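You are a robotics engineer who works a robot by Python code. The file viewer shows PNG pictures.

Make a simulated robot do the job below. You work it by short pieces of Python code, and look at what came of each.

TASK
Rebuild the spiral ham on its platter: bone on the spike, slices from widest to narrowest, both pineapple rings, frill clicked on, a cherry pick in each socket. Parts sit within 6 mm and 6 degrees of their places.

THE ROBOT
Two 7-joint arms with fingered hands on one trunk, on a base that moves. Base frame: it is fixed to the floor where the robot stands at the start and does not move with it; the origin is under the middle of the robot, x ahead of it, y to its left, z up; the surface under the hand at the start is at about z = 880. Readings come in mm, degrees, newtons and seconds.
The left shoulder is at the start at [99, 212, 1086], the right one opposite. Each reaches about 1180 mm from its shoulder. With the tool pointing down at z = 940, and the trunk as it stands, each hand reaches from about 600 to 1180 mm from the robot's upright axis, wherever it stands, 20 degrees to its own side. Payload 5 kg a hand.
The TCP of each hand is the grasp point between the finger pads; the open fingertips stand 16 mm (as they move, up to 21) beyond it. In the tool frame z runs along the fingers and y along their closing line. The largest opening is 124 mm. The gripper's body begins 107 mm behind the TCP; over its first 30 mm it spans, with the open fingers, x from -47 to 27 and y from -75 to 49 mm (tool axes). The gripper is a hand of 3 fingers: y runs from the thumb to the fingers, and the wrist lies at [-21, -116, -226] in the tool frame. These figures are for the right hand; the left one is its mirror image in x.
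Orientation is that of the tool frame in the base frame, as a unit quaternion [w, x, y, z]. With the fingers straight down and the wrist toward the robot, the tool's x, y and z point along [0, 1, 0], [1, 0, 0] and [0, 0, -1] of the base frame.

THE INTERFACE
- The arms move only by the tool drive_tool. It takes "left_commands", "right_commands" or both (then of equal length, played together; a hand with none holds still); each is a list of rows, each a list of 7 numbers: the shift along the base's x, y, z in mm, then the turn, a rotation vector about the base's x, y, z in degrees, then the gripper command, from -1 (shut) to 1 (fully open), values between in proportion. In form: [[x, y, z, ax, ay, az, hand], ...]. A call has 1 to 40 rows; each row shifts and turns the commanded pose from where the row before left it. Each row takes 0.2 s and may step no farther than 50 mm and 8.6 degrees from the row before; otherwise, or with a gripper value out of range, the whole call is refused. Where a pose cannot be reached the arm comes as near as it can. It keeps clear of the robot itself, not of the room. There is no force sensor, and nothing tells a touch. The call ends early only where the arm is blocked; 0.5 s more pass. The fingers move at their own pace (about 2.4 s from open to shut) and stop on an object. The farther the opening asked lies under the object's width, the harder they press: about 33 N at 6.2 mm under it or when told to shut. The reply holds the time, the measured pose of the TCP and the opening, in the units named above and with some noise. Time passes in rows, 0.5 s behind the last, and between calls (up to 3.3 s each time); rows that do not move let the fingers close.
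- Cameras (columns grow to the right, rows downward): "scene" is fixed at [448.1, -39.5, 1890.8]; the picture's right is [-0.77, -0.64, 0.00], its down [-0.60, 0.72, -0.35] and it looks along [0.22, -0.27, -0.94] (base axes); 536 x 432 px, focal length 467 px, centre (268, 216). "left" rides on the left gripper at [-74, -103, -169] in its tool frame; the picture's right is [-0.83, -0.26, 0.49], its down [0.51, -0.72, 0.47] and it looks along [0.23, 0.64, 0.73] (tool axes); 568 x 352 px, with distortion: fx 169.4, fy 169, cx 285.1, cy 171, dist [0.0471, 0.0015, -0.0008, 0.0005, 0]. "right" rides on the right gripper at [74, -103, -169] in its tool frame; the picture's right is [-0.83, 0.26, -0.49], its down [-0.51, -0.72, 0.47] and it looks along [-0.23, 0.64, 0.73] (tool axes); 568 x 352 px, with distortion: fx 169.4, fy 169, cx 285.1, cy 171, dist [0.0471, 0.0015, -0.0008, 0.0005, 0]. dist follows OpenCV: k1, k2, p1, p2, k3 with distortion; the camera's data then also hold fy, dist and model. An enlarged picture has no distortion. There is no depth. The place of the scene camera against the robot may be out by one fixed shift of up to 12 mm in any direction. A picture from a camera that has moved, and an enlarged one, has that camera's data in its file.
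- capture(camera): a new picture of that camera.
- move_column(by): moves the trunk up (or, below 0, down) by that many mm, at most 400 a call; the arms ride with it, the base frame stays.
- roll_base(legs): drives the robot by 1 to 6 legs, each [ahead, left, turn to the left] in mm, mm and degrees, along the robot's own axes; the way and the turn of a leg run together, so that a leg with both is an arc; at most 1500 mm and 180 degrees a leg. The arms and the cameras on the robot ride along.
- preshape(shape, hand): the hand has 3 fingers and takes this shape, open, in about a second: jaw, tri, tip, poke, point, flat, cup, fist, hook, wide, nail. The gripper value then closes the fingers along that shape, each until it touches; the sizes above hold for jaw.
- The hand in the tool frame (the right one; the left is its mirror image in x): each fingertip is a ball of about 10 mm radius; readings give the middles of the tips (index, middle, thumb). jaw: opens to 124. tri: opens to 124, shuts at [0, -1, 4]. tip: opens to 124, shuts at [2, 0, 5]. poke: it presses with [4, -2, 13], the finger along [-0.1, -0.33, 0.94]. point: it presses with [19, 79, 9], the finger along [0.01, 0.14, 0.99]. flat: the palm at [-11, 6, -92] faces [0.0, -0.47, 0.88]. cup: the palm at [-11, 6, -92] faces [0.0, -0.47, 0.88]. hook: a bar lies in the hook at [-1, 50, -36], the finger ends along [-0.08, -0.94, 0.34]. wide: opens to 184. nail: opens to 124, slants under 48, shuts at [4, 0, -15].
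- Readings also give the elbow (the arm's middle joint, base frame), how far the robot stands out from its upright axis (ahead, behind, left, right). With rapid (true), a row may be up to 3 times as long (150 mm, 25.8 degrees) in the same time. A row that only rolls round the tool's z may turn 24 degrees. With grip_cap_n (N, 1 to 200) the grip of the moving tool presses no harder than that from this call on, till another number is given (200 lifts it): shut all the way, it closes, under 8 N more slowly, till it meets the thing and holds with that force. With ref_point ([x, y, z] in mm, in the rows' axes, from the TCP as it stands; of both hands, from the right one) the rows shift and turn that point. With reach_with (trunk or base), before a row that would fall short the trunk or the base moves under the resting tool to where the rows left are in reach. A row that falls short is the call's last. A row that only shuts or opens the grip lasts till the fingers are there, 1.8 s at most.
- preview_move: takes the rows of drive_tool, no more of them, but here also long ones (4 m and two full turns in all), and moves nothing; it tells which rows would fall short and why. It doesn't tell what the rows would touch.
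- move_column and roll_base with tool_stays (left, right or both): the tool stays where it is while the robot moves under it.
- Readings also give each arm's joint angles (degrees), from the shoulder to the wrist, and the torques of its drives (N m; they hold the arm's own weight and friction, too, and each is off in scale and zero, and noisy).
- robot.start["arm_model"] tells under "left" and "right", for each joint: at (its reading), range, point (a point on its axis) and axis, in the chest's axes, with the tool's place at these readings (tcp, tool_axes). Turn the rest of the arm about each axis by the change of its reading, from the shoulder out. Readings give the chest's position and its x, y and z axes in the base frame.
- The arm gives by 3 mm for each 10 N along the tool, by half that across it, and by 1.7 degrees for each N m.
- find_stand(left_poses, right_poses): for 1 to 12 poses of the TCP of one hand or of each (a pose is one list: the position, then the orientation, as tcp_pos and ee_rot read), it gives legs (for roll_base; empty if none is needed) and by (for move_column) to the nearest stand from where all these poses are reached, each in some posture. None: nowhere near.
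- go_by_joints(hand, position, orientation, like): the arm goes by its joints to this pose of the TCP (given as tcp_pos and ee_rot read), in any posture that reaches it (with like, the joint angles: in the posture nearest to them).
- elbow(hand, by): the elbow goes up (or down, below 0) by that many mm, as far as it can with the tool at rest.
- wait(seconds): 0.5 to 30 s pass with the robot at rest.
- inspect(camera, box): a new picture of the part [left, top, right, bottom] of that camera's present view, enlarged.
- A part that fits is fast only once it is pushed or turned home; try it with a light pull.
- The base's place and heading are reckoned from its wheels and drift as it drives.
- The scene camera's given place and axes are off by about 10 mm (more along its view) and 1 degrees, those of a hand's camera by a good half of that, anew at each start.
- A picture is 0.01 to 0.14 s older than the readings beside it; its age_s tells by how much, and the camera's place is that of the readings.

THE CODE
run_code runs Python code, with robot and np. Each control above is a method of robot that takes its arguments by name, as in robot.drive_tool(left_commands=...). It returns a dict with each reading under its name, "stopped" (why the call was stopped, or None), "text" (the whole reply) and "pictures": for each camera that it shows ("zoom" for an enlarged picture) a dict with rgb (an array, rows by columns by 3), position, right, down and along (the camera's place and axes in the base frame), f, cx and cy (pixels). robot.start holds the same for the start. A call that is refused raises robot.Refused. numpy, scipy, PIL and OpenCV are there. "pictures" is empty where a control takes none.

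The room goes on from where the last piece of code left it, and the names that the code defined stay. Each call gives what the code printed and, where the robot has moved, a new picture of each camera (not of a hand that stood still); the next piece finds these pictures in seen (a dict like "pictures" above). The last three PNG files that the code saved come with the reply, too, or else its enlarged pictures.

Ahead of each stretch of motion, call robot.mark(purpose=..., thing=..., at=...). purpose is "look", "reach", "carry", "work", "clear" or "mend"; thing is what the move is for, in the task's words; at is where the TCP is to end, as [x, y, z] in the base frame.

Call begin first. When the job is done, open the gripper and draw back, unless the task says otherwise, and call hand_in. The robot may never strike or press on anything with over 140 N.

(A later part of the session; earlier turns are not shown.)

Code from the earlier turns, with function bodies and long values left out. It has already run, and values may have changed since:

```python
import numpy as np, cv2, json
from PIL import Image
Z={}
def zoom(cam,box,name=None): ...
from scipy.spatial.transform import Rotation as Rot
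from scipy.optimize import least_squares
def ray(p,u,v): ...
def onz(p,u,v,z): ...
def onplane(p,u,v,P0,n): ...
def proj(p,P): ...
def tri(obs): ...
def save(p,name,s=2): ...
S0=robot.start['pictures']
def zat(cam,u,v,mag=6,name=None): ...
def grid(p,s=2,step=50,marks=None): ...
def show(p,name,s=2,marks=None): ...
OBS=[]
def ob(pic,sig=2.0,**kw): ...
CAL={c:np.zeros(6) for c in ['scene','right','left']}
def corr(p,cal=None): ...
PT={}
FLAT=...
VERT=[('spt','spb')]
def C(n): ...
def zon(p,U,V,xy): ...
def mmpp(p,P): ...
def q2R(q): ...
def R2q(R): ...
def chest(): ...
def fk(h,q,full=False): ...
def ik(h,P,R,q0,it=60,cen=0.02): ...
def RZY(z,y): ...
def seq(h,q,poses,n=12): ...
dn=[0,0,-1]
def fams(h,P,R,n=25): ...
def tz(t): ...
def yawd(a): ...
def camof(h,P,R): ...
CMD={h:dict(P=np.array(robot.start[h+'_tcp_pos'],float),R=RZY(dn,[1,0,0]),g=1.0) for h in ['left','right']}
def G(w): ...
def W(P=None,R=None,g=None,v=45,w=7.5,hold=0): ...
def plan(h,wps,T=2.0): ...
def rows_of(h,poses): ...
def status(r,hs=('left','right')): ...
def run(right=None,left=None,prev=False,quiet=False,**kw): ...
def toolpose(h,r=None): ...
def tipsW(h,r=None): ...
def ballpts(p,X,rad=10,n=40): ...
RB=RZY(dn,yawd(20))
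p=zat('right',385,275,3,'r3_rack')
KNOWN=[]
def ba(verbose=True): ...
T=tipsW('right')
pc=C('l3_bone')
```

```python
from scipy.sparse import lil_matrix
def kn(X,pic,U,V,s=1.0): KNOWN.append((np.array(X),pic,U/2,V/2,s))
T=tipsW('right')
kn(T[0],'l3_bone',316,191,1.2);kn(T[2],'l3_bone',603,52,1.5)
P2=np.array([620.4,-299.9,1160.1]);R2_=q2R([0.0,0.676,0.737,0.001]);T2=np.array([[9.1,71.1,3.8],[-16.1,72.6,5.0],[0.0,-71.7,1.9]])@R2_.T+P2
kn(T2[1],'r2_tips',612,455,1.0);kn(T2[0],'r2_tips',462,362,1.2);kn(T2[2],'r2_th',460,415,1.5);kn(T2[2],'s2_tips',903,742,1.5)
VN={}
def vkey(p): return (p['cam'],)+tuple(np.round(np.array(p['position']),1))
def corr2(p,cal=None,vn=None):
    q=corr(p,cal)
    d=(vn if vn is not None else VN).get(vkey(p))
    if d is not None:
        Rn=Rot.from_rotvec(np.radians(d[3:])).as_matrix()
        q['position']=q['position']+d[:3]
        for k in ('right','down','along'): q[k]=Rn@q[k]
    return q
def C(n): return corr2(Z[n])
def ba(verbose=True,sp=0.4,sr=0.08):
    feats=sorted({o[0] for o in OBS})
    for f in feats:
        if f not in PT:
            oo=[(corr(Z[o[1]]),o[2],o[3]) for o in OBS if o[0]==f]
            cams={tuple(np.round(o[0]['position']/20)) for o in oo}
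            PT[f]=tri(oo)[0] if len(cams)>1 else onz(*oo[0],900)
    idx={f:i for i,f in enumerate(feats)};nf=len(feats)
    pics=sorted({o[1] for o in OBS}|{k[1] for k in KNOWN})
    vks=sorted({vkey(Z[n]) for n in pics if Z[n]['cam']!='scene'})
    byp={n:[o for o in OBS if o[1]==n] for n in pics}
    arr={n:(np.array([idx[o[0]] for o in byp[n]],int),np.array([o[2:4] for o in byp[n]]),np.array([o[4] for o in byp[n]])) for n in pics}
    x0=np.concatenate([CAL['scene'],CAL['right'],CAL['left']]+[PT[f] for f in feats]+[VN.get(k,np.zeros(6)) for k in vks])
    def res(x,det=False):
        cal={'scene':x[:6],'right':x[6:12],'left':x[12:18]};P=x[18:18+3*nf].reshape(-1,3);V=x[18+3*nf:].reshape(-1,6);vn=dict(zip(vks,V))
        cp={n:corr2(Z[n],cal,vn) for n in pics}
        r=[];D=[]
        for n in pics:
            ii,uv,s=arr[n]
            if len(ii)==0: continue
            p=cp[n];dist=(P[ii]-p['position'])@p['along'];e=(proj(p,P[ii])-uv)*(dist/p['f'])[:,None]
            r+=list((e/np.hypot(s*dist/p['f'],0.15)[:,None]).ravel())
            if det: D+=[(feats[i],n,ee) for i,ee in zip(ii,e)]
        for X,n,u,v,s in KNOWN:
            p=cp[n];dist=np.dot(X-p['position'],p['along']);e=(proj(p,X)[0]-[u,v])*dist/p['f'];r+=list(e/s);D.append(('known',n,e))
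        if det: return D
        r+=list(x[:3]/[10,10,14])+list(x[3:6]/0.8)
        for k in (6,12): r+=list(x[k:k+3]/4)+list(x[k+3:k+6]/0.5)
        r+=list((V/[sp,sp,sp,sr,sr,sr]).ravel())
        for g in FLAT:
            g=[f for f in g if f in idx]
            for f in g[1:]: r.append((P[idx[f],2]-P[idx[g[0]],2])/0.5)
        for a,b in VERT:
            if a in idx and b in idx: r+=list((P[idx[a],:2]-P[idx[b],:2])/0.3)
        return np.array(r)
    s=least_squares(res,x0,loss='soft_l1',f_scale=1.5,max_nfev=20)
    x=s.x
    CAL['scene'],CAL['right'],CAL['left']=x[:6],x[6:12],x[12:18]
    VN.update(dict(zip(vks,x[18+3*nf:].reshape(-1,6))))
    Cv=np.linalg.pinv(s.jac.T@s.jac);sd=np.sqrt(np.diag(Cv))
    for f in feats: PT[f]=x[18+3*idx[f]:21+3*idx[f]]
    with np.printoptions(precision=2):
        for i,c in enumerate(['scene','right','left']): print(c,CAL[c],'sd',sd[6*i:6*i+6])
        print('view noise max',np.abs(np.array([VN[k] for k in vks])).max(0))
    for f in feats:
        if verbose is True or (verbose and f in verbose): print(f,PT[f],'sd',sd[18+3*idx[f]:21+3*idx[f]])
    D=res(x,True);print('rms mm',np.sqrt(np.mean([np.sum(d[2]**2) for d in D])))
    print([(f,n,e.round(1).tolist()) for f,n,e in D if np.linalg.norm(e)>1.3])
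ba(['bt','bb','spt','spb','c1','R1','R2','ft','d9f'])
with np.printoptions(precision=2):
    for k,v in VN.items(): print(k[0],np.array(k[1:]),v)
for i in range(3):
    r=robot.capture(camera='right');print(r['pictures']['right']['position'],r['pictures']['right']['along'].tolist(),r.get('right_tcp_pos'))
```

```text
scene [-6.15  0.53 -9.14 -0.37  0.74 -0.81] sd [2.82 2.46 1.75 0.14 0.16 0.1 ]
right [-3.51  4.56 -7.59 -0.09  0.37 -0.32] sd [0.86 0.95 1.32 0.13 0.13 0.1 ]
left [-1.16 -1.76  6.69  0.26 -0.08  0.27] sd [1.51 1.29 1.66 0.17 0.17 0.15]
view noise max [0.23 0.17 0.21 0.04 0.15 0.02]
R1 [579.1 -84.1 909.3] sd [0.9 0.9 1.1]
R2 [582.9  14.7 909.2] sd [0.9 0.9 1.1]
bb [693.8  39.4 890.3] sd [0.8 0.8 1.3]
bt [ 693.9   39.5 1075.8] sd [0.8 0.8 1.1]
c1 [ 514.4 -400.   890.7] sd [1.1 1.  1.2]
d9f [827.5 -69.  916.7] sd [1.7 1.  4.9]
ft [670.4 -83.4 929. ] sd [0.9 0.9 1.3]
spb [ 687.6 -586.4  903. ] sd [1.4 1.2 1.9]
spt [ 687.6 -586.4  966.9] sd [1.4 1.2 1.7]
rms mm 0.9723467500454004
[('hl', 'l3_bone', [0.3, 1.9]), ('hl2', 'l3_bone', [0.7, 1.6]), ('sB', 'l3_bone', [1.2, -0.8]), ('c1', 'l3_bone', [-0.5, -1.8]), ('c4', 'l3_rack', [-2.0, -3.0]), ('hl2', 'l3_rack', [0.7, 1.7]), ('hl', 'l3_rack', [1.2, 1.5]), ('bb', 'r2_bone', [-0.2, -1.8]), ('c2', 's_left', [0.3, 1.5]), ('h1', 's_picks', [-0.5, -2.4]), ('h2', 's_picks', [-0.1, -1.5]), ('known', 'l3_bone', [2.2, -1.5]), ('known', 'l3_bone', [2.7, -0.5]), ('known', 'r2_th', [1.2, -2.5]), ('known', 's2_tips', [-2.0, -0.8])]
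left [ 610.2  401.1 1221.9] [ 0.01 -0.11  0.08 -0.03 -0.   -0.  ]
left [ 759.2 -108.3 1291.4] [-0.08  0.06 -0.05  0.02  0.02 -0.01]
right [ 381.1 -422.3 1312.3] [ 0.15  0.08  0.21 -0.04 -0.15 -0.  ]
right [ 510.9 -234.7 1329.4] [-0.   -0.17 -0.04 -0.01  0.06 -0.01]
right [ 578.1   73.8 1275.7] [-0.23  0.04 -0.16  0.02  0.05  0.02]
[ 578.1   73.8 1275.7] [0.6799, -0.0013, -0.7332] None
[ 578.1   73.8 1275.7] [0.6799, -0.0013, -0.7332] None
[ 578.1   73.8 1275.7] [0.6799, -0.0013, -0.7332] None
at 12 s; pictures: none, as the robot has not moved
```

```python
def warp_check(cam,zn,full):
    z=Z[zn];H,Wd=z['rgb'].shape[:2]
    uu,vv=np.meshgrid(np.arange(Wd)+.5,np.arange(H)+.5)
    d=((uu-z['cx'])/z['f'])[...,None]*z['right']+((vv-z['cy'])/z['f'])[...,None]*z['down']+z['along']
    uv=proj(full,z['position']+300*d.reshape(-1,3)).reshape(H,Wd,2).astype(np.float32)
    w=cv2.remap(full['rgb'],uv[...,0]-.5,uv[...,1]-.5,cv2.INTER_CUBIC)
    a=cv2.GaussianBlur(cv2.cvtColor(z['rgb'],cv2.COLOR_RGB2GRAY).astype(np.float32),(0,0),z['f']/full['f']*.6);b=cv2.cvtColor(w,cv2.COLOR_RGB2GRAY).astype(np.float32)
    M=np.eye(2,3,dtype=np.float32);cc,M=cv2.findTransformECC(a,b,M,cv2.MOTION_AFFINE)
    c=np.array([Wd/2,H/2]);sh=M[:,:2]@c+M[:,2]-c
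    with np.printoptions(precision=4): print(zn,round(cc,3),'shift native px',sh*full['f']/z['f'],'scale',M[0,0],M[1,1],'f',z['f'],z['cx'],z['cy'])
for zn in ['r_plat6','r_picks6','r_ring6','r_bone6','r_end6','r_corner']: warp_check('right',zn,S0['right'])
for zn in ['s_plat','s_rings','s_end','s_picks']: warp_check('scene',zn,S0['scene'])
for zn in ['l3_bone','l3_rack','l3_rings']: warp_check('left',zn,seen['left'])
```

```text
r_plat6 0.984 shift native px [0.3427 0.179 ] scale 0.9946084 0.9946531 f 1024.5 284.6 120.9
r_picks6 0.962 shift native px [-0.0086  0.0502] scale 1.0021365 0.98841125 f 1034.3 976.7 302.2
r_ring6 0.954 shift native px [0.3314 0.0016] scale 0.9676165 1.0078887 f 1056.1 1596.8 613.7
r_bone6 0.911 shift native px [2.1098 1.269 ] scale 0.89565825 0.9032314 f 1041.5 1581.9 961.0
r_end6 0.988 shift native px [0.2122 0.1939] scale 0.99851876 0.9988944 f 1034.3 585.0 543.1
r_corner 0.99 shift native px [0.1141 0.0275] scale 1.0065978 1.0021833 f 1025.8 788.4 90.9
s_plat 0.987 shift native px [0.0479 0.0903] scale 0.9980322 0.99831486 f 2084.6 13.4 577.8
s_rings 0.981 shift native px [-0.0459  0.0402] scale 1.0015602 1.0019033 f 1680.1 458.8 -194.4
s_end 0.986 shift native px [0.0996 0.0845] scale 0.9957137 0.9981049 f 2316.2 565.8 533.6
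s_picks 0.97 shift native px [ 0.0255 -0.0038] scale 0.9903646 1.0061291 f 2520.2 135.7 32.4
l3_bone 0.988 shift native px [0.0774 0.0308] scale 0.9985512 1.0024099 f 543.7 18.4 241.8
l3_rack 0.994 shift native px [ 0.0829 -0.0426] scale 1.0004278 0.9980915 f 544.1 191.8 235.3
l3_rings 0.984 shift native px [0.0384 0.015 ] scale 0.99972415 0.9990416 f 685.4 -325.2 179.1
at 12 s; pictures: none, as the robot has not moved
```

```python
PG=np.array([693.3,39.5,0])+2.5*RB[:,0]
robot.mark(purpose='reach',thing='bone',at=(PG+[0,0,1033]).tolist())
r=run(right=plan('right',[W(PG+[0,0,1085],RB,G(62),v=20),W(PG+[0,0,1033],RB,G(48),v=20)]))
T=tipsW('right')
p=zat('left',360,140,6,'l4');pc=corr(p);show(p,'a.png',marks=[ballpts(pc,X) for X in T])
p=zat('right',280,212,5,'r4');pc=corr(p);show(p,'b.png',marks=[ballpts(pc,X) for X in T]+[ballpts(pc,PT['bt'],2,8),ballpts(pc,PT['bb'],2,8)])
```

```text
6 rows
right P [ 693.2   42.3 1032. ] err [ 0.76  0.45 -1.  ] rot err [-0.09  0.07 -0.05] w 45.7
   q [142.  34. -85. 115.  74. -80.  64.] elbow [501.0, -445.7, 1200.4] tips [[7.4, 32.8, 5.1], [-14.8, 32.9, 4.5], [-0.1, -35.6, 3.7]]
t 13.3 stopped None chest [83.2, -0.3, 1096.1]
at 13 s; pictures: scene, right, a.png, b.png
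```

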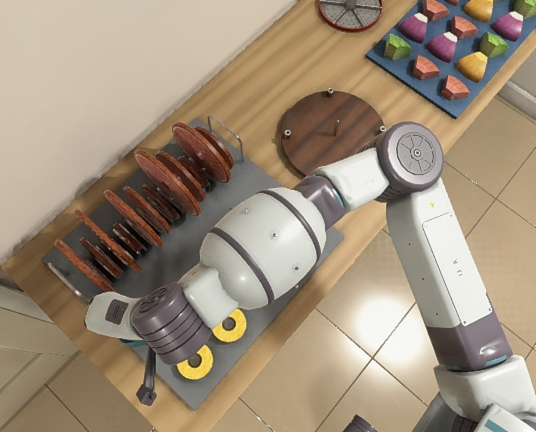

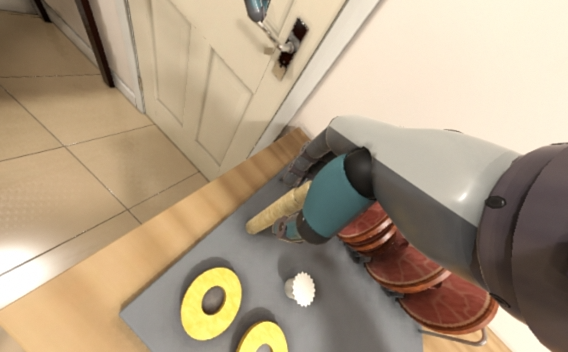

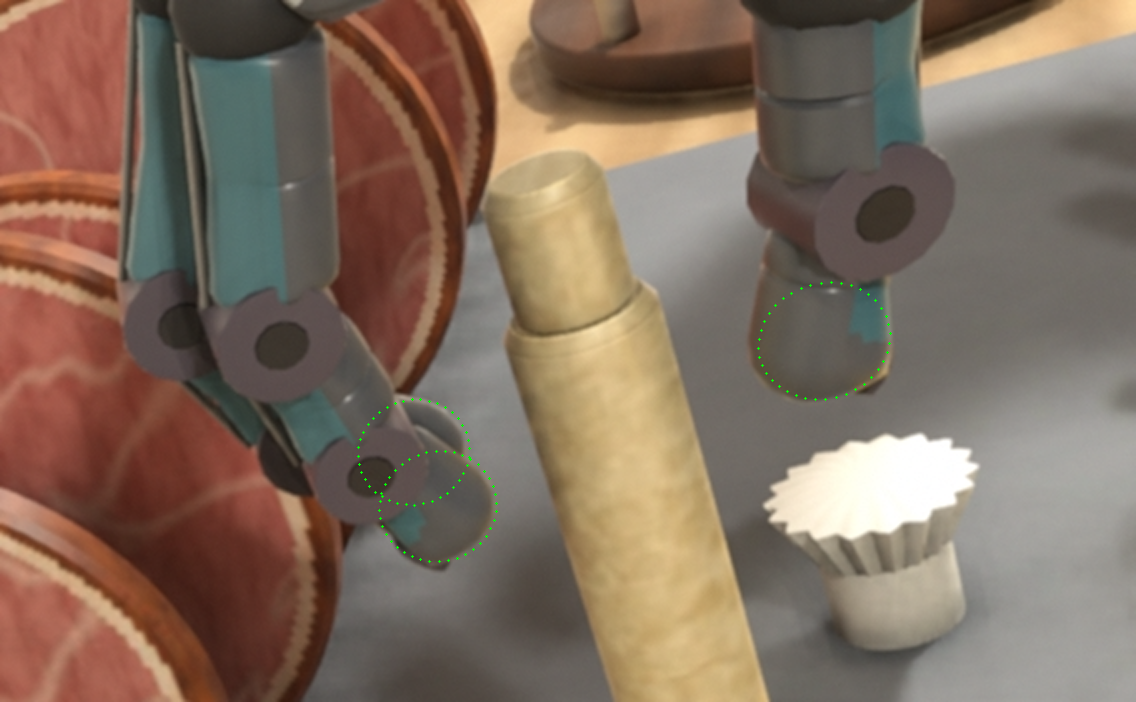

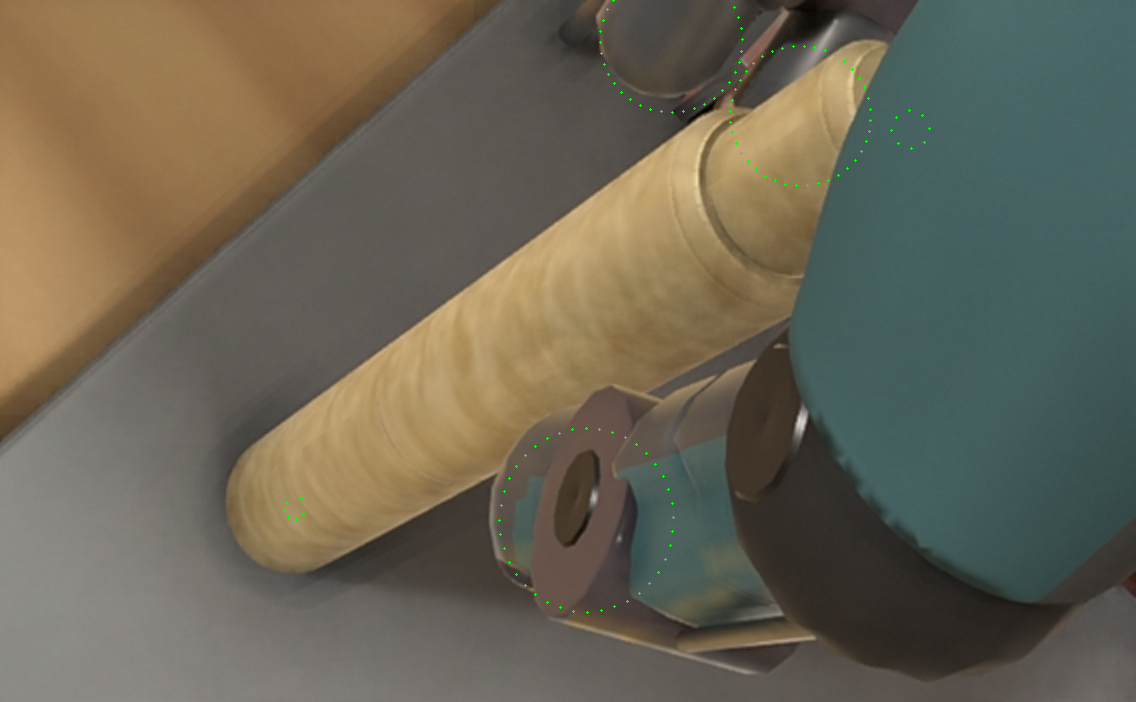

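```python
def grip(h,g,n=1,**kw):
    c=CMD[h];return run(**{h:[(c['P'],c['R'],g)]*n},**kw)
r=grip('right',-1.0,2)
T=tipsW('right')
p=zat('left',364,155,4,'l5');pc=corr(p);show(p,'a.png',marks=[ballpts(pc,X) for X in T]+[ballpts(pc,PT['bt'],2,8),ballpts(pc,PT['bb'],2,8)])
p=zat('right',280,212,5,'r5');pc=corr(p);show(p,'b.png',marks=[ballpts(pc,PT['bt'],2,8),ballpts(pc,PT['bb'],2,8)])
```

```text
2 rows
right P [ 693.2   42.5 1032.4] err [ 0.76  0.65 -0.6 ] rot err [-0.09  0.07 -0.05] w 13.9
   q [142.  34. -85. 115.  74. -80.  64.] elbow [501.0, -445.7, 1200.4] tips [[8.4, 15.9, 4.3], [-15.6, 16.8, 4.0], [-1.2, -20.6, 2.7]]
t 15.2 stopped None chest [83.2, -0.3, 1096.1]
at 15 s; pictures: scene, right, a.png, b.png
```

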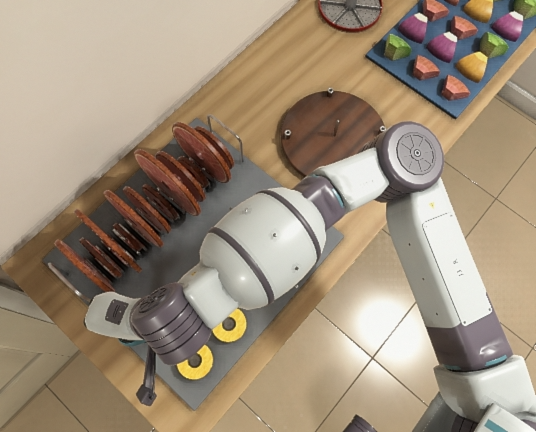

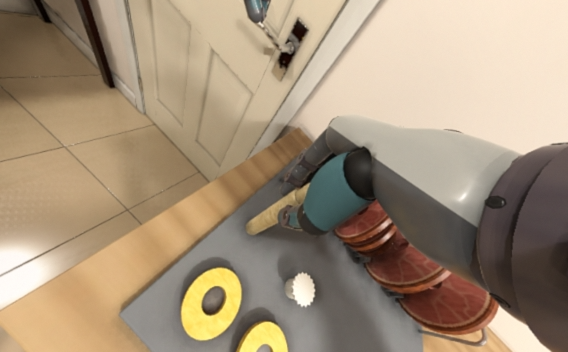

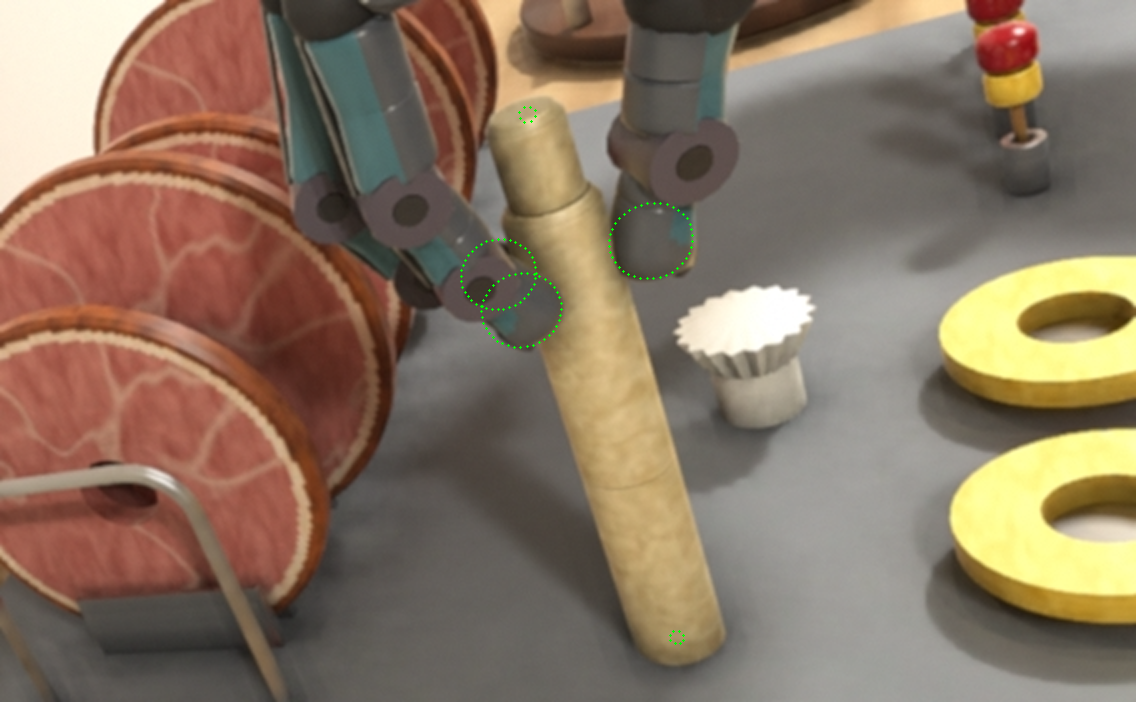

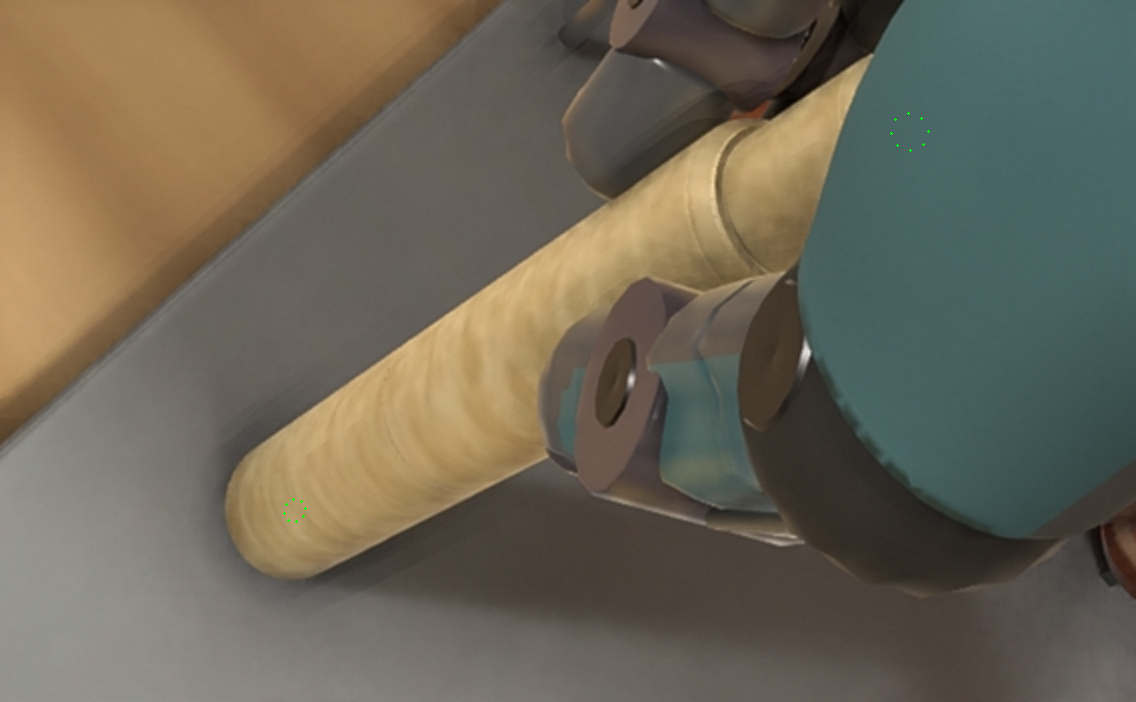

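```python
Pg,Rg=toolpose('right')
boneT=Rg.T@(PT['bb']-Pg);print('bone bottom in tool',boneT)
RS=RZY(dn,yawd(-12))
def tcp_for(X,R,off): return np.array(X,float)-R@off
Ps=tcp_for(PT['spt']+[0,0,12],RS,boneT);print(Ps)
c=CMD['right']
pr=plan('right',[W(c['P']+[0,0,20],v=10),W(c['P']+[0,0,95],v=25),W(Ps+[0,30,25],RS,v=45),W(Ps,RS,v=18)])
r=run(right=pr,prev=True)
if 'short' not in r['text']:
    robot.mark(purpose='carry',thing='bone',at=(Ps-[0,0,76]).tolist())
    r=run(right=pr)
```

```text
bone bottom in tool [ -2.9  -0.2 142.1]
[ 688.4 -583.6 1121. ]
23 rows; every row is in reach
right fingertips at the last pose, as now bent (base frame): [[705.0, -579.0, 1116.0], [702.0, -603.0, 1116.0], [669.0, -580.0, 1118.0]]
23 rows
right P [ 688.4 -582.2 1120.5] err [ 0.01  1.35 -0.52] rot err [-0.07  0.09 -0.02] w 8.5
   q [148.  81. -81.  99.  80. -87.  28.] elbow [199.5, -676.9, 1129.9] tips [[10.2, -0.8, 0.4], [-16.6, 25.0, 6.2], [-0.4, -10.1, 2.1]]
t 20.3 stopped None chest [83.2, 0.4, 1095.8]
at 20 s; pictures: scene, right
```

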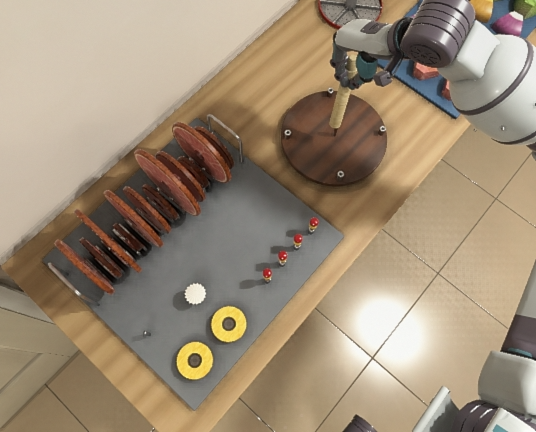

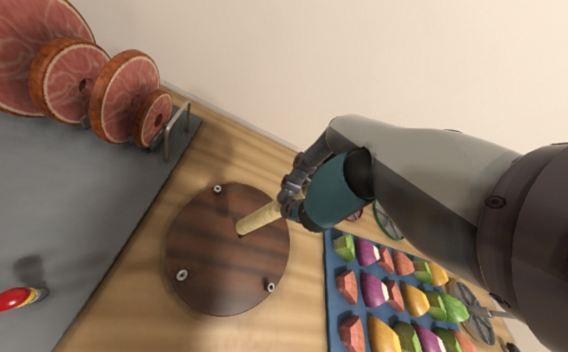

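```python
T=tipsW('right')
p=zat('right',262,212,5,'r6');pc=corr(p);show(p,'a.png',marks=[ballpts(pc,PT['spt'],2,8),ballpts(pc,PT['spb'],2,8)]+[ballpts(pc,X) for X in T])
p=zat('scene',345,92,4.2,'s6');pc=corr(p);show(p,'b.png',marks=[ballpts(pc,PT['spt'],2,8)]+[ballpts(pc,X) for X in T])
p=zat('left',380,80,6,'l6');pc=corr(p);show(p,'c.png',marks=[ballpts(pc,PT['spt'],2,8)]+[ballpts(pc,X) for X in T])
```

```text
at 20 s; pictures: a.png, b.png, c.png
```

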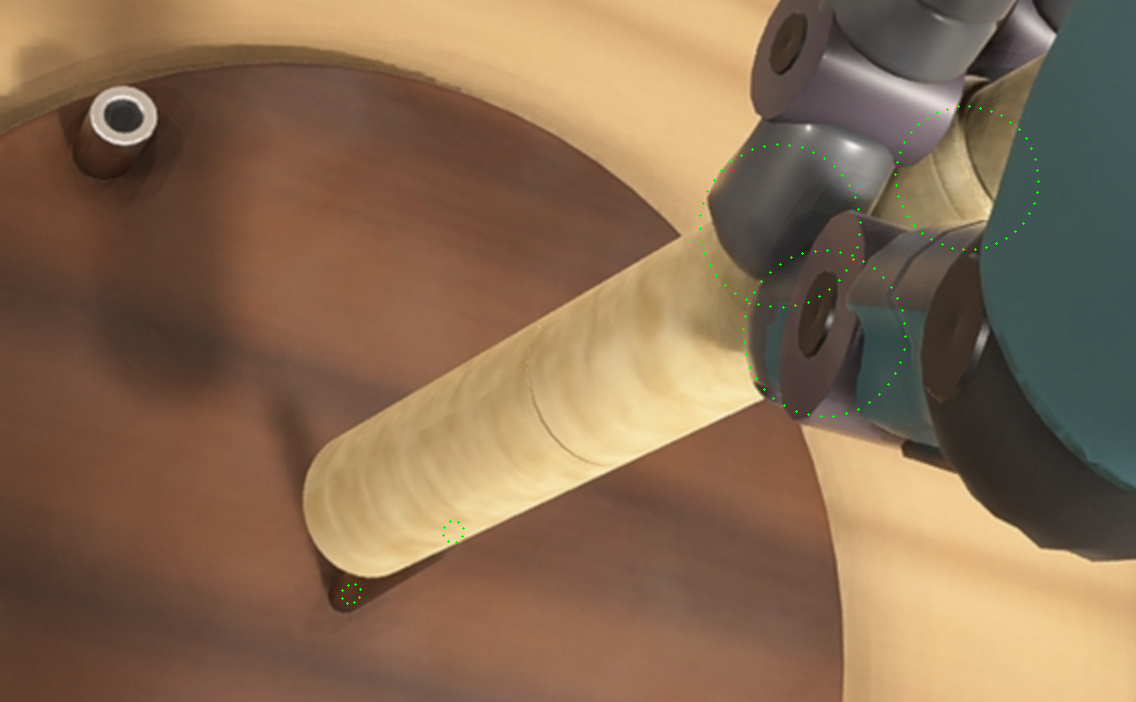

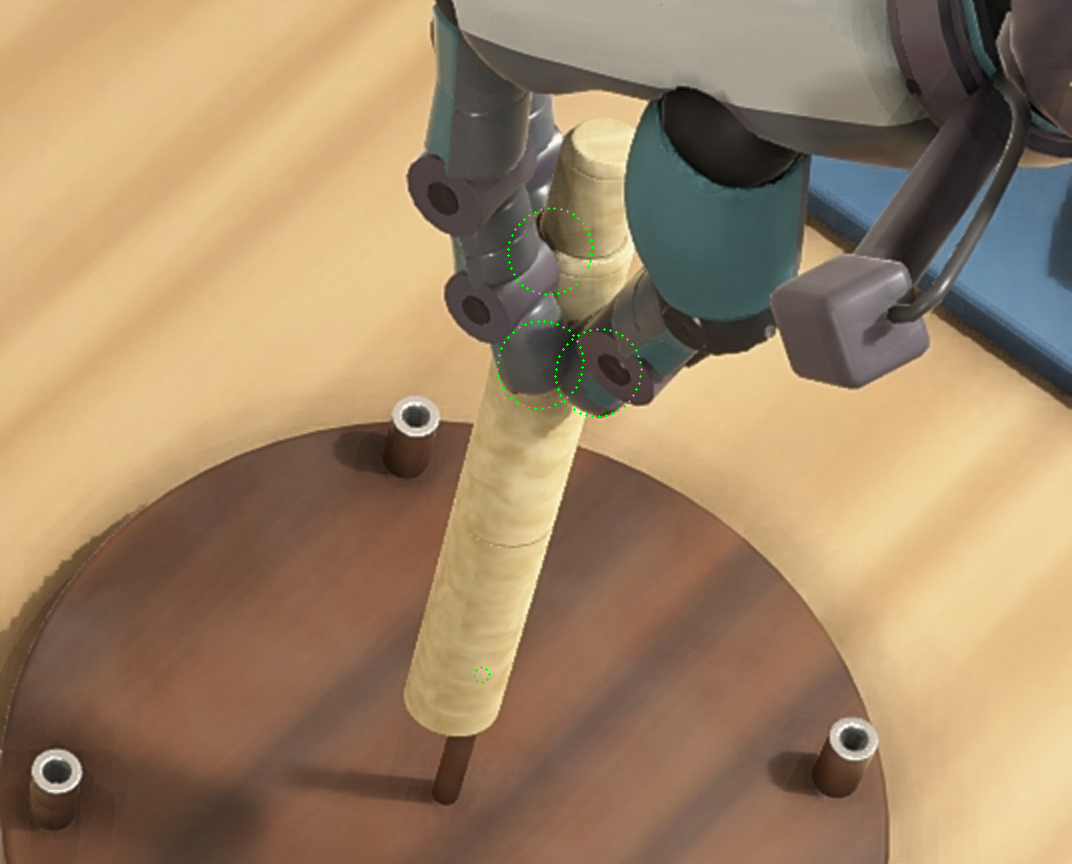

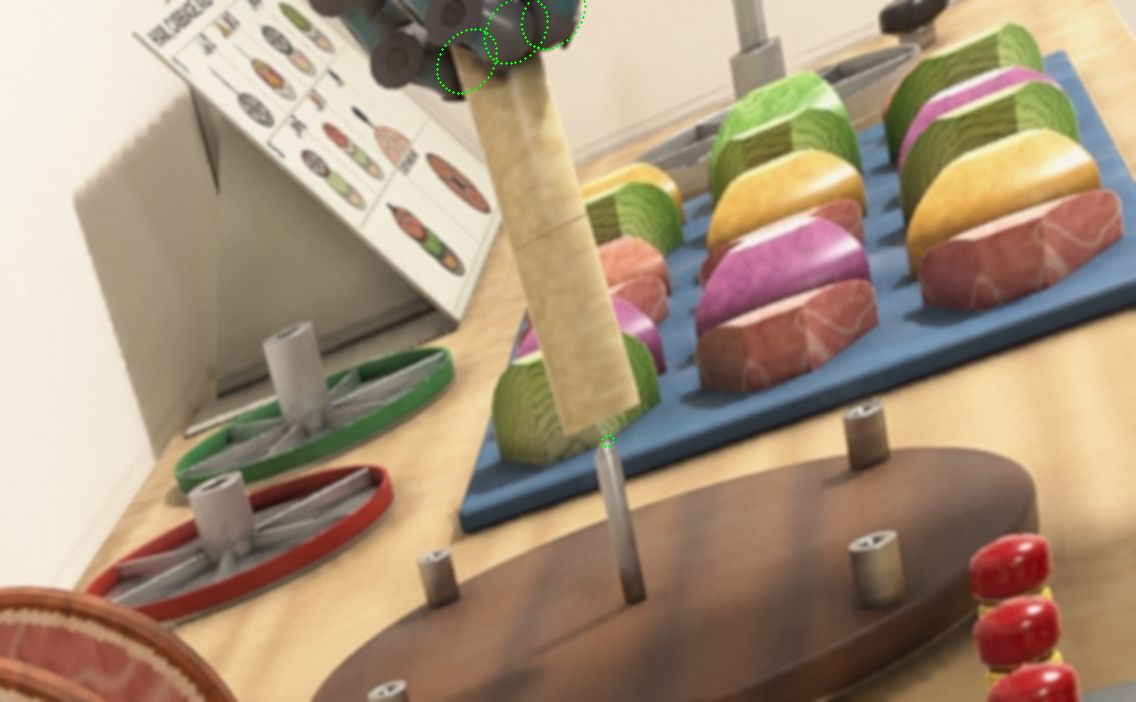

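```python
from scipy.ndimage import map_coordinates, gaussian_filter
def smooth(p,s=0.8):
    k='sm%g'%s
    if k not in p: p[k]=np.stack([gaussian_filter(p['rgb'][...,i].astype(float),s) for i in range(3)],-1)
    return p[k]
def edges(img,uv,nn,k,sig=None):
    t=np.arange(-k,k+.01,0.25);S=uv[:,None,:]+t[None,:,None]*nn[:,None,:]
    V=np.stack([map_coordinates(img[...,i],[S[...,1]-.5,S[...,0]-.5],order=1,mode='nearest') for i in range(3)],-1)
    g=np.linalg.norm(V[:,4:]-V[:,:-4],axis=-1);tt=t[2:-2]
    g2=g*np.exp(-0.5*(tt/(sig or k))**2)
    j=np.clip(g2.argmax(1),1,len(tt)-2);i=np.arange(len(j))
    a,b,c=g[i,j-1],g[i,j],g[i,j+1];den=a-2*b+c;d=np.where(den<-1e-6,0.5*(a-c)/np.where(den<-1e-6,den,-1),0).clip(-1,1)
    H,Wd=img.shape[:2];ok=(uv[:,0]>2)&(uv[:,0]<Wd-2)&(uv[:,1]>2)&(uv[:,1]<H-2)
    return tt[j]+0.25*d,b*ok
def efit(model,x0,pics,ks=(6,4,2.5,2),prior=None,gmin=6,cams=None):
    # model(x,name,cam)->(points3d,outward3d)
    x=np.array(x0,float);cams=cams or {n:C(n) for n in pics}
    for k in ks:
        M={}
        for n in pics:
            p=cams[n];X,N=model(x,n,p)[:2];uv=proj(p,X)
            if len(model(x,n,p))>2:
                tn=proj(p,X+0.1*model(x,n,p)[2])-uv;nn=np.stack([tn[:,1],-tn[:,0]],1)
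            else: nn=proj(p,X+0.1*N)-uv
            nn/=np.linalg.norm(nn,axis=1)[:,None]+1e-12
            d,g=edges(smooth(Z[n]),uv,nn,k+.5);ok=g>gmin
            M[n]=(uv+d[:,None]*nn,nn,ok,((X-p['position'])@p['along'])/p['f'])
        def res(x):
            r=[]
            for n in pics:
                uv=proj(cams[n],model(x,n,cams[n])[0]);m,nn,ok,sc_=M[n]
                r.append((np.sum((uv-m)*nn,1)*sc_)[ok]/0.25)
            if prior is not None: r.append(np.array(prior(x)))
            return np.concatenate(r)
        x=least_squares(res,x,loss='cauchy',f_scale=1.0+k/4).x
    info={}
    for n in pics:
        uv=proj(cams[n],model(x,n,cams[n])[0]);m,nn,ok,sc_=M[n];e=(np.sum((uv-m)*nn,1)*sc_)
        info[n]=(int((ok&(np.abs(e)<0.5)).sum()),len(ok),round(float(np.median(np.abs(e[ok]))),2) if ok.any() else None)
    return x,info
def unit(v): v=np.array(v,float);return v/np.linalg.norm(v,axis=-1,keepdims=True)
def cyl_sil(P0,a,r,ss,cam):
    X=P0+np.outer(ss,a);v=cam-X;v-=np.outer(v@a,a);D=np.linalg.norm(v,axis=1)[:,None];v/=D;n=np.cross(a,v)
    c=r/D;s=np.sqrt(1-c*c);N=np.concatenate([c*v+s*n,c*v-s*n]);return np.concatenate([X,X])+r*N,N,np.tile(a,(2*len(ss),1))
def arc(P0,a,r,ref,angs):
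    v=unit(ref-a*(ref@a));n=np.cross(a,v);t=np.radians(angs);N=np.outer(np.cos(t),v)+np.outer(np.sin(t),n)
    return P0+r*N,N,np.cross(a,N)
def cat(*L): return tuple(np.concatenate(z) for z in zip(*L))
def bone_model(x,n,p):
    a=unit([x[3],x[4],1]);P0=x[:3]
    return cat(cyl_sil(P0,a,x[5],np.linspace(5,100,20),p['position']),arc(P0,a,x[5],p['position']-P0,np.linspace(-70,70,15)))
Pb,e=tri([(C('r6'),372/2,508/2),(C('s6'),452/2,700/2),(C('l6'),602/2,414/2)]);Pm_,e2=tri([(C('r6'),592/2,383/2),(C('s6'),508/2,508/2),(C('l6'),548/2,228/2)])
print(Pb,e,Pm_,e2);a=(Pm_-Pb)/(Pm_-Pb)[2]
ob('r6',1.5,sA=(124,116));ob('s6',1.5,sB=(415,416),sA=(57,772),sD=(853,739),spb=(446,790));ob('l6',2,sB=(435,556),sD=(863,406),sC=(874,541),sA=(387,690),spb=(635,598),spt=(607,441))
ba(['spt','spb','sA','sB','sC','sD'])
x,info=efit(bone_model,list(Pb)+[a[0],a[1],13],['r6','s6','l6'],ks=(10,6,4,2));print(x,np.degrees(x[3:5]),info)
for n,f in zip(['r6','s6','l6'],'abc'): show(Z[n],f+'.png',marks=[proj(C(n),bone_model(x,n,C(n))[0])])
```

```text
[ 684.9 -566.   982.1] [0.9, 0.2, 1.1] [ 691.1 -578.4 1051.3] [1.1, 1.2, 1.2]
scene [-6.03  0.28 -8.78 -0.38  0.72 -0.81] sd [2.71 2.4  1.62 0.13 0.15 0.09]
right [-3.43  4.62 -7.26 -0.07  0.36 -0.31] sd [0.84 0.9  1.21 0.13 0.12 0.09]
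left [-0.82 -1.87  6.8   0.29 -0.13  0.34] sd [1.42 1.2  1.57 0.14 0.14 0.13]
view noise max [0.24 0.16 0.18 0.03 0.14 0.02]
sA [ 770.9 -507.2  923.2] sd [1.2 0.9 1.5]
sB [ 766.9 -669.1  923.1] sd [1.3 1.2 1.6]
sC [ 609.  -503.1  923.3] sd [1.1 0.9 1.5]
sD [ 605.  -665.1  923.5] sd [1.2 1.3 1.6]
spb [ 688.  -586.4  902.7] sd [1.2 1.1 1.7]
spt [ 687.9 -586.4  966.6] sd [1.2 1.1 1.6]
rms mm 0.9319221293152786
[('hl', 'l3_bone', [0.3, 2.0]), ('hl2', 'l3_bone', [0.8, 1.8]), ('c1', 'l3_bone', [-0.5, -2.2]), ('c4', 'l3_rack', [-1.9, -2.7]), ('hl2', 'l3_rack', [0.7, 1.9]), ('hl', 'l3_rack', [1.2, 1.6]), ('bb', 'r2_bone', [-0.3, -1.8]), ('c2', 's_left', [0.2, 1.5]), ('h1', 's_picks', [-0.5, -2.4]), ('h2', 's_picks', [-0.1, -1.5]), ('known', 'l3_bone', [2.1, -1.4]), ('known', 'l3_bone', [2.6, -0.6]), ('known', 'r2_th', [1.2, -2.3]), ('known', 's2_tips', [-1.8, -0.7])]
[ 685.5 -566.2  980.2    0.1   -0.2   13. ] [  5.  -10.8] {'r6': (55, 55, 0.14), 's6': (55, 55, 0.25), 'l6': (39, 55, 0.32)}
at 20 s; pictures: a.png, b.png, c.png
```

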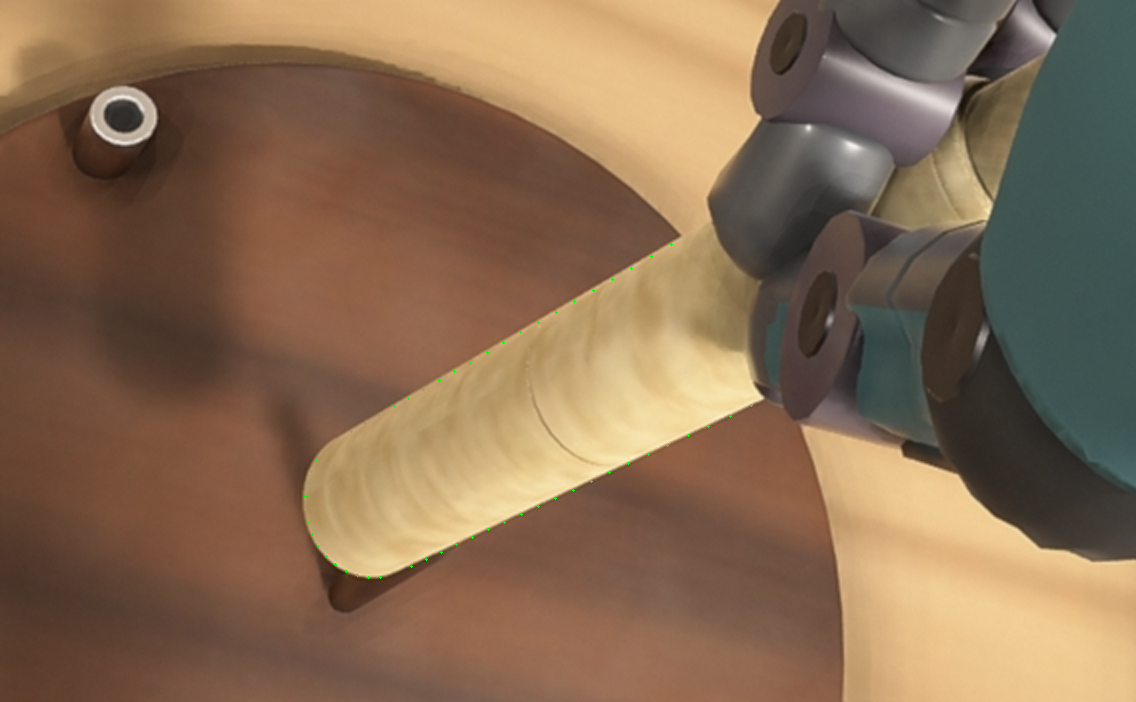

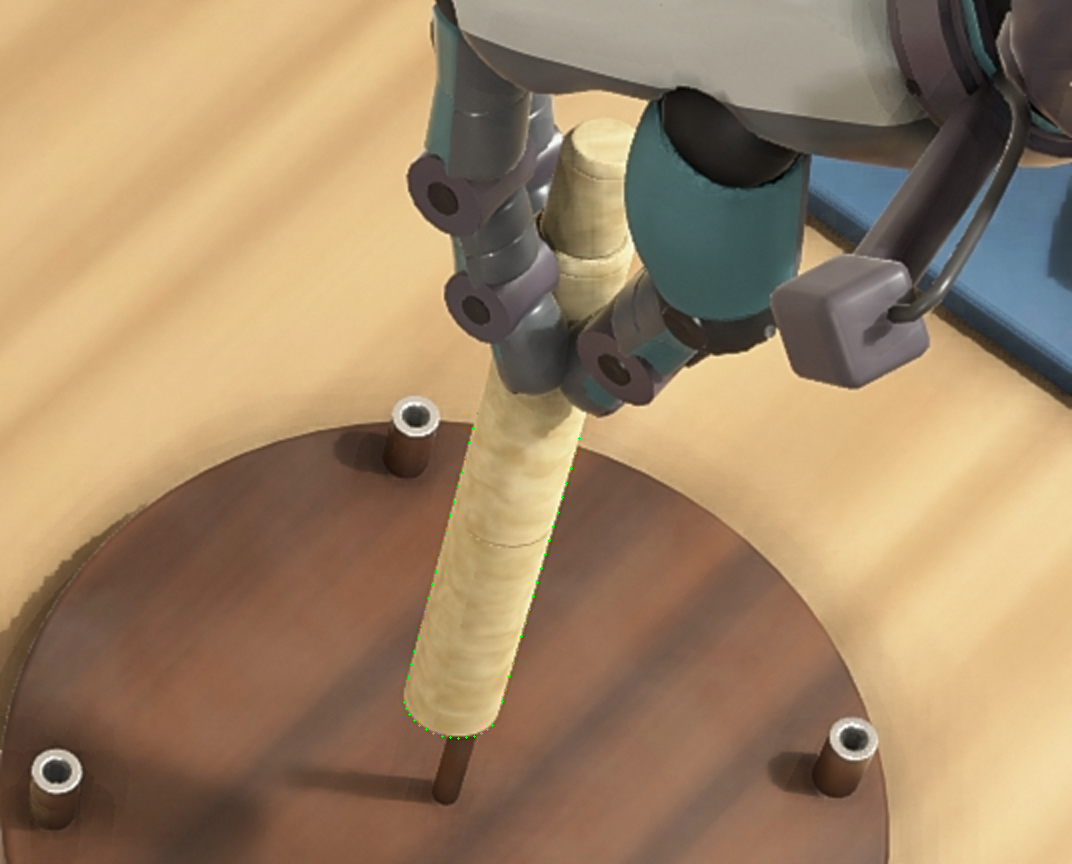

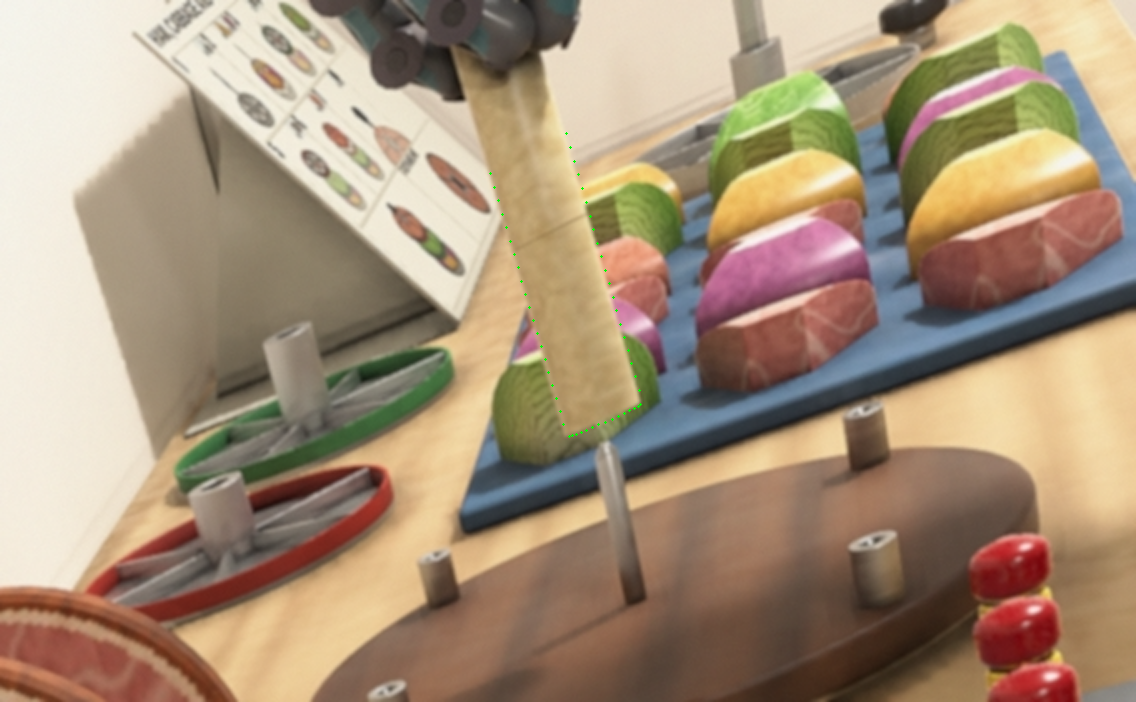

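```python
def rot_to(a,b):
    a=unit(a);b=unit(b);c=np.cross(a,b);s=np.linalg.norm(c)
    return np.eye(3) if s<1e-9 else Rot.from_rotvec(c/s*np.arctan2(s,a@b)).as_matrix()
def align(h,X,a,Xt,at=(0,0,1),frac=1.0):
    c=CMD[h];Rr=rot_to(a,at)
    if frac!=1: Rr=Rot.from_rotvec(Rot.from_matrix(Rr).as_rotvec()*frac).as_matrix()
    return np.array(Xt)+Rr@(c['P']-X),Rr@c['R']
Xt=PT['spt']+[0,0,5]
P1,R1=align('right',x[:3],[x[3],x[4],1],Xt)
robot.mark(purpose='mend',thing='bone',at=P1.tolist())
r=run(right=plan('right',[W(P1,R1,v=8,w=4)]))
def bone_look(tag,guess,ks=(10,6,4,2)):
    pr_=proj(corr(robot.capture(camera='right')['pictures']['right']|{'cam':'right'}),np.array(guess[:3])+[0,0,30])[0]
    zat('right',*pr_,5,'r'+tag);zat('scene',345,105,4.2,'s'+tag);zat('left',380,80,6,'l'+tag)
    ns=['r'+tag,'s'+tag,'l'+tag]
    x,info=efit(bone_model,guess,ns,ks=ks,prior=lambda x:[(x[5]-13)/0.1]);print('bone',x[:3],'rel spike tip',x[:3]-PT['spt'],'tilt',np.degrees(x[3:5]),info)
    ims=[]
    for n in ns: ims.append(grid(Z[n],1,marks=[proj(C(n),bone_model(x,n,C(n))[0]),proj(C(n),[PT[k] for k in ('spt','spb','sA','sB','sC','sD')])]))
    mont(ims,'a.png');return x
def mont(ims,name,cols=2):
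    h=max(i.shape[0] for i in ims);w=max(i.shape[1] for i in ims);rows=(len(ims)+cols-1)//cols
    hs=[max(i.shape[0] for i in ims[r*cols:(r+1)*cols]) for r in range(rows)]
    M=np.zeros((sum(hs),w*cols,3),np.uint8)
    for k,i in enumerate(ims):
        y=sum(hs[:k//cols]);M[y:y+i.shape[0],(k%cols)*w:(k%cols)*w+i.shape[1]]=i
    Image.fromarray(M).save(name)
x=bone_look('7',list(Xt)+[0,0,13])
```

```text
5 rows
right P [ 679.3 -576.4 1113.1] err [0.83 0.97 0.14] rot err [ 0.03  0.21 -0.02] w 6.9
   q [147.  84. -81. 108.  70. -85.  30.] elbow [183.7, -681.8, 1120.9] tips [[9.0, -4.5, -1.0], [-17.9, 22.9, 7.1], [-1.8, -13.4, 2.4]]
t 21.9 stopped None chest [83.3, 0.4, 1095.8]
bone [ 689.8 -587.5  970.3] rel spike tip [ 1.9 -1.1  3.6] tilt [-0.3 -2.9] {'r7': (35, 55, 0.37), 's7': (54, 55, 0.14), 'l7': (33, 55, 0.36)}
at 22 s; pictures: scene, right, a.png
```

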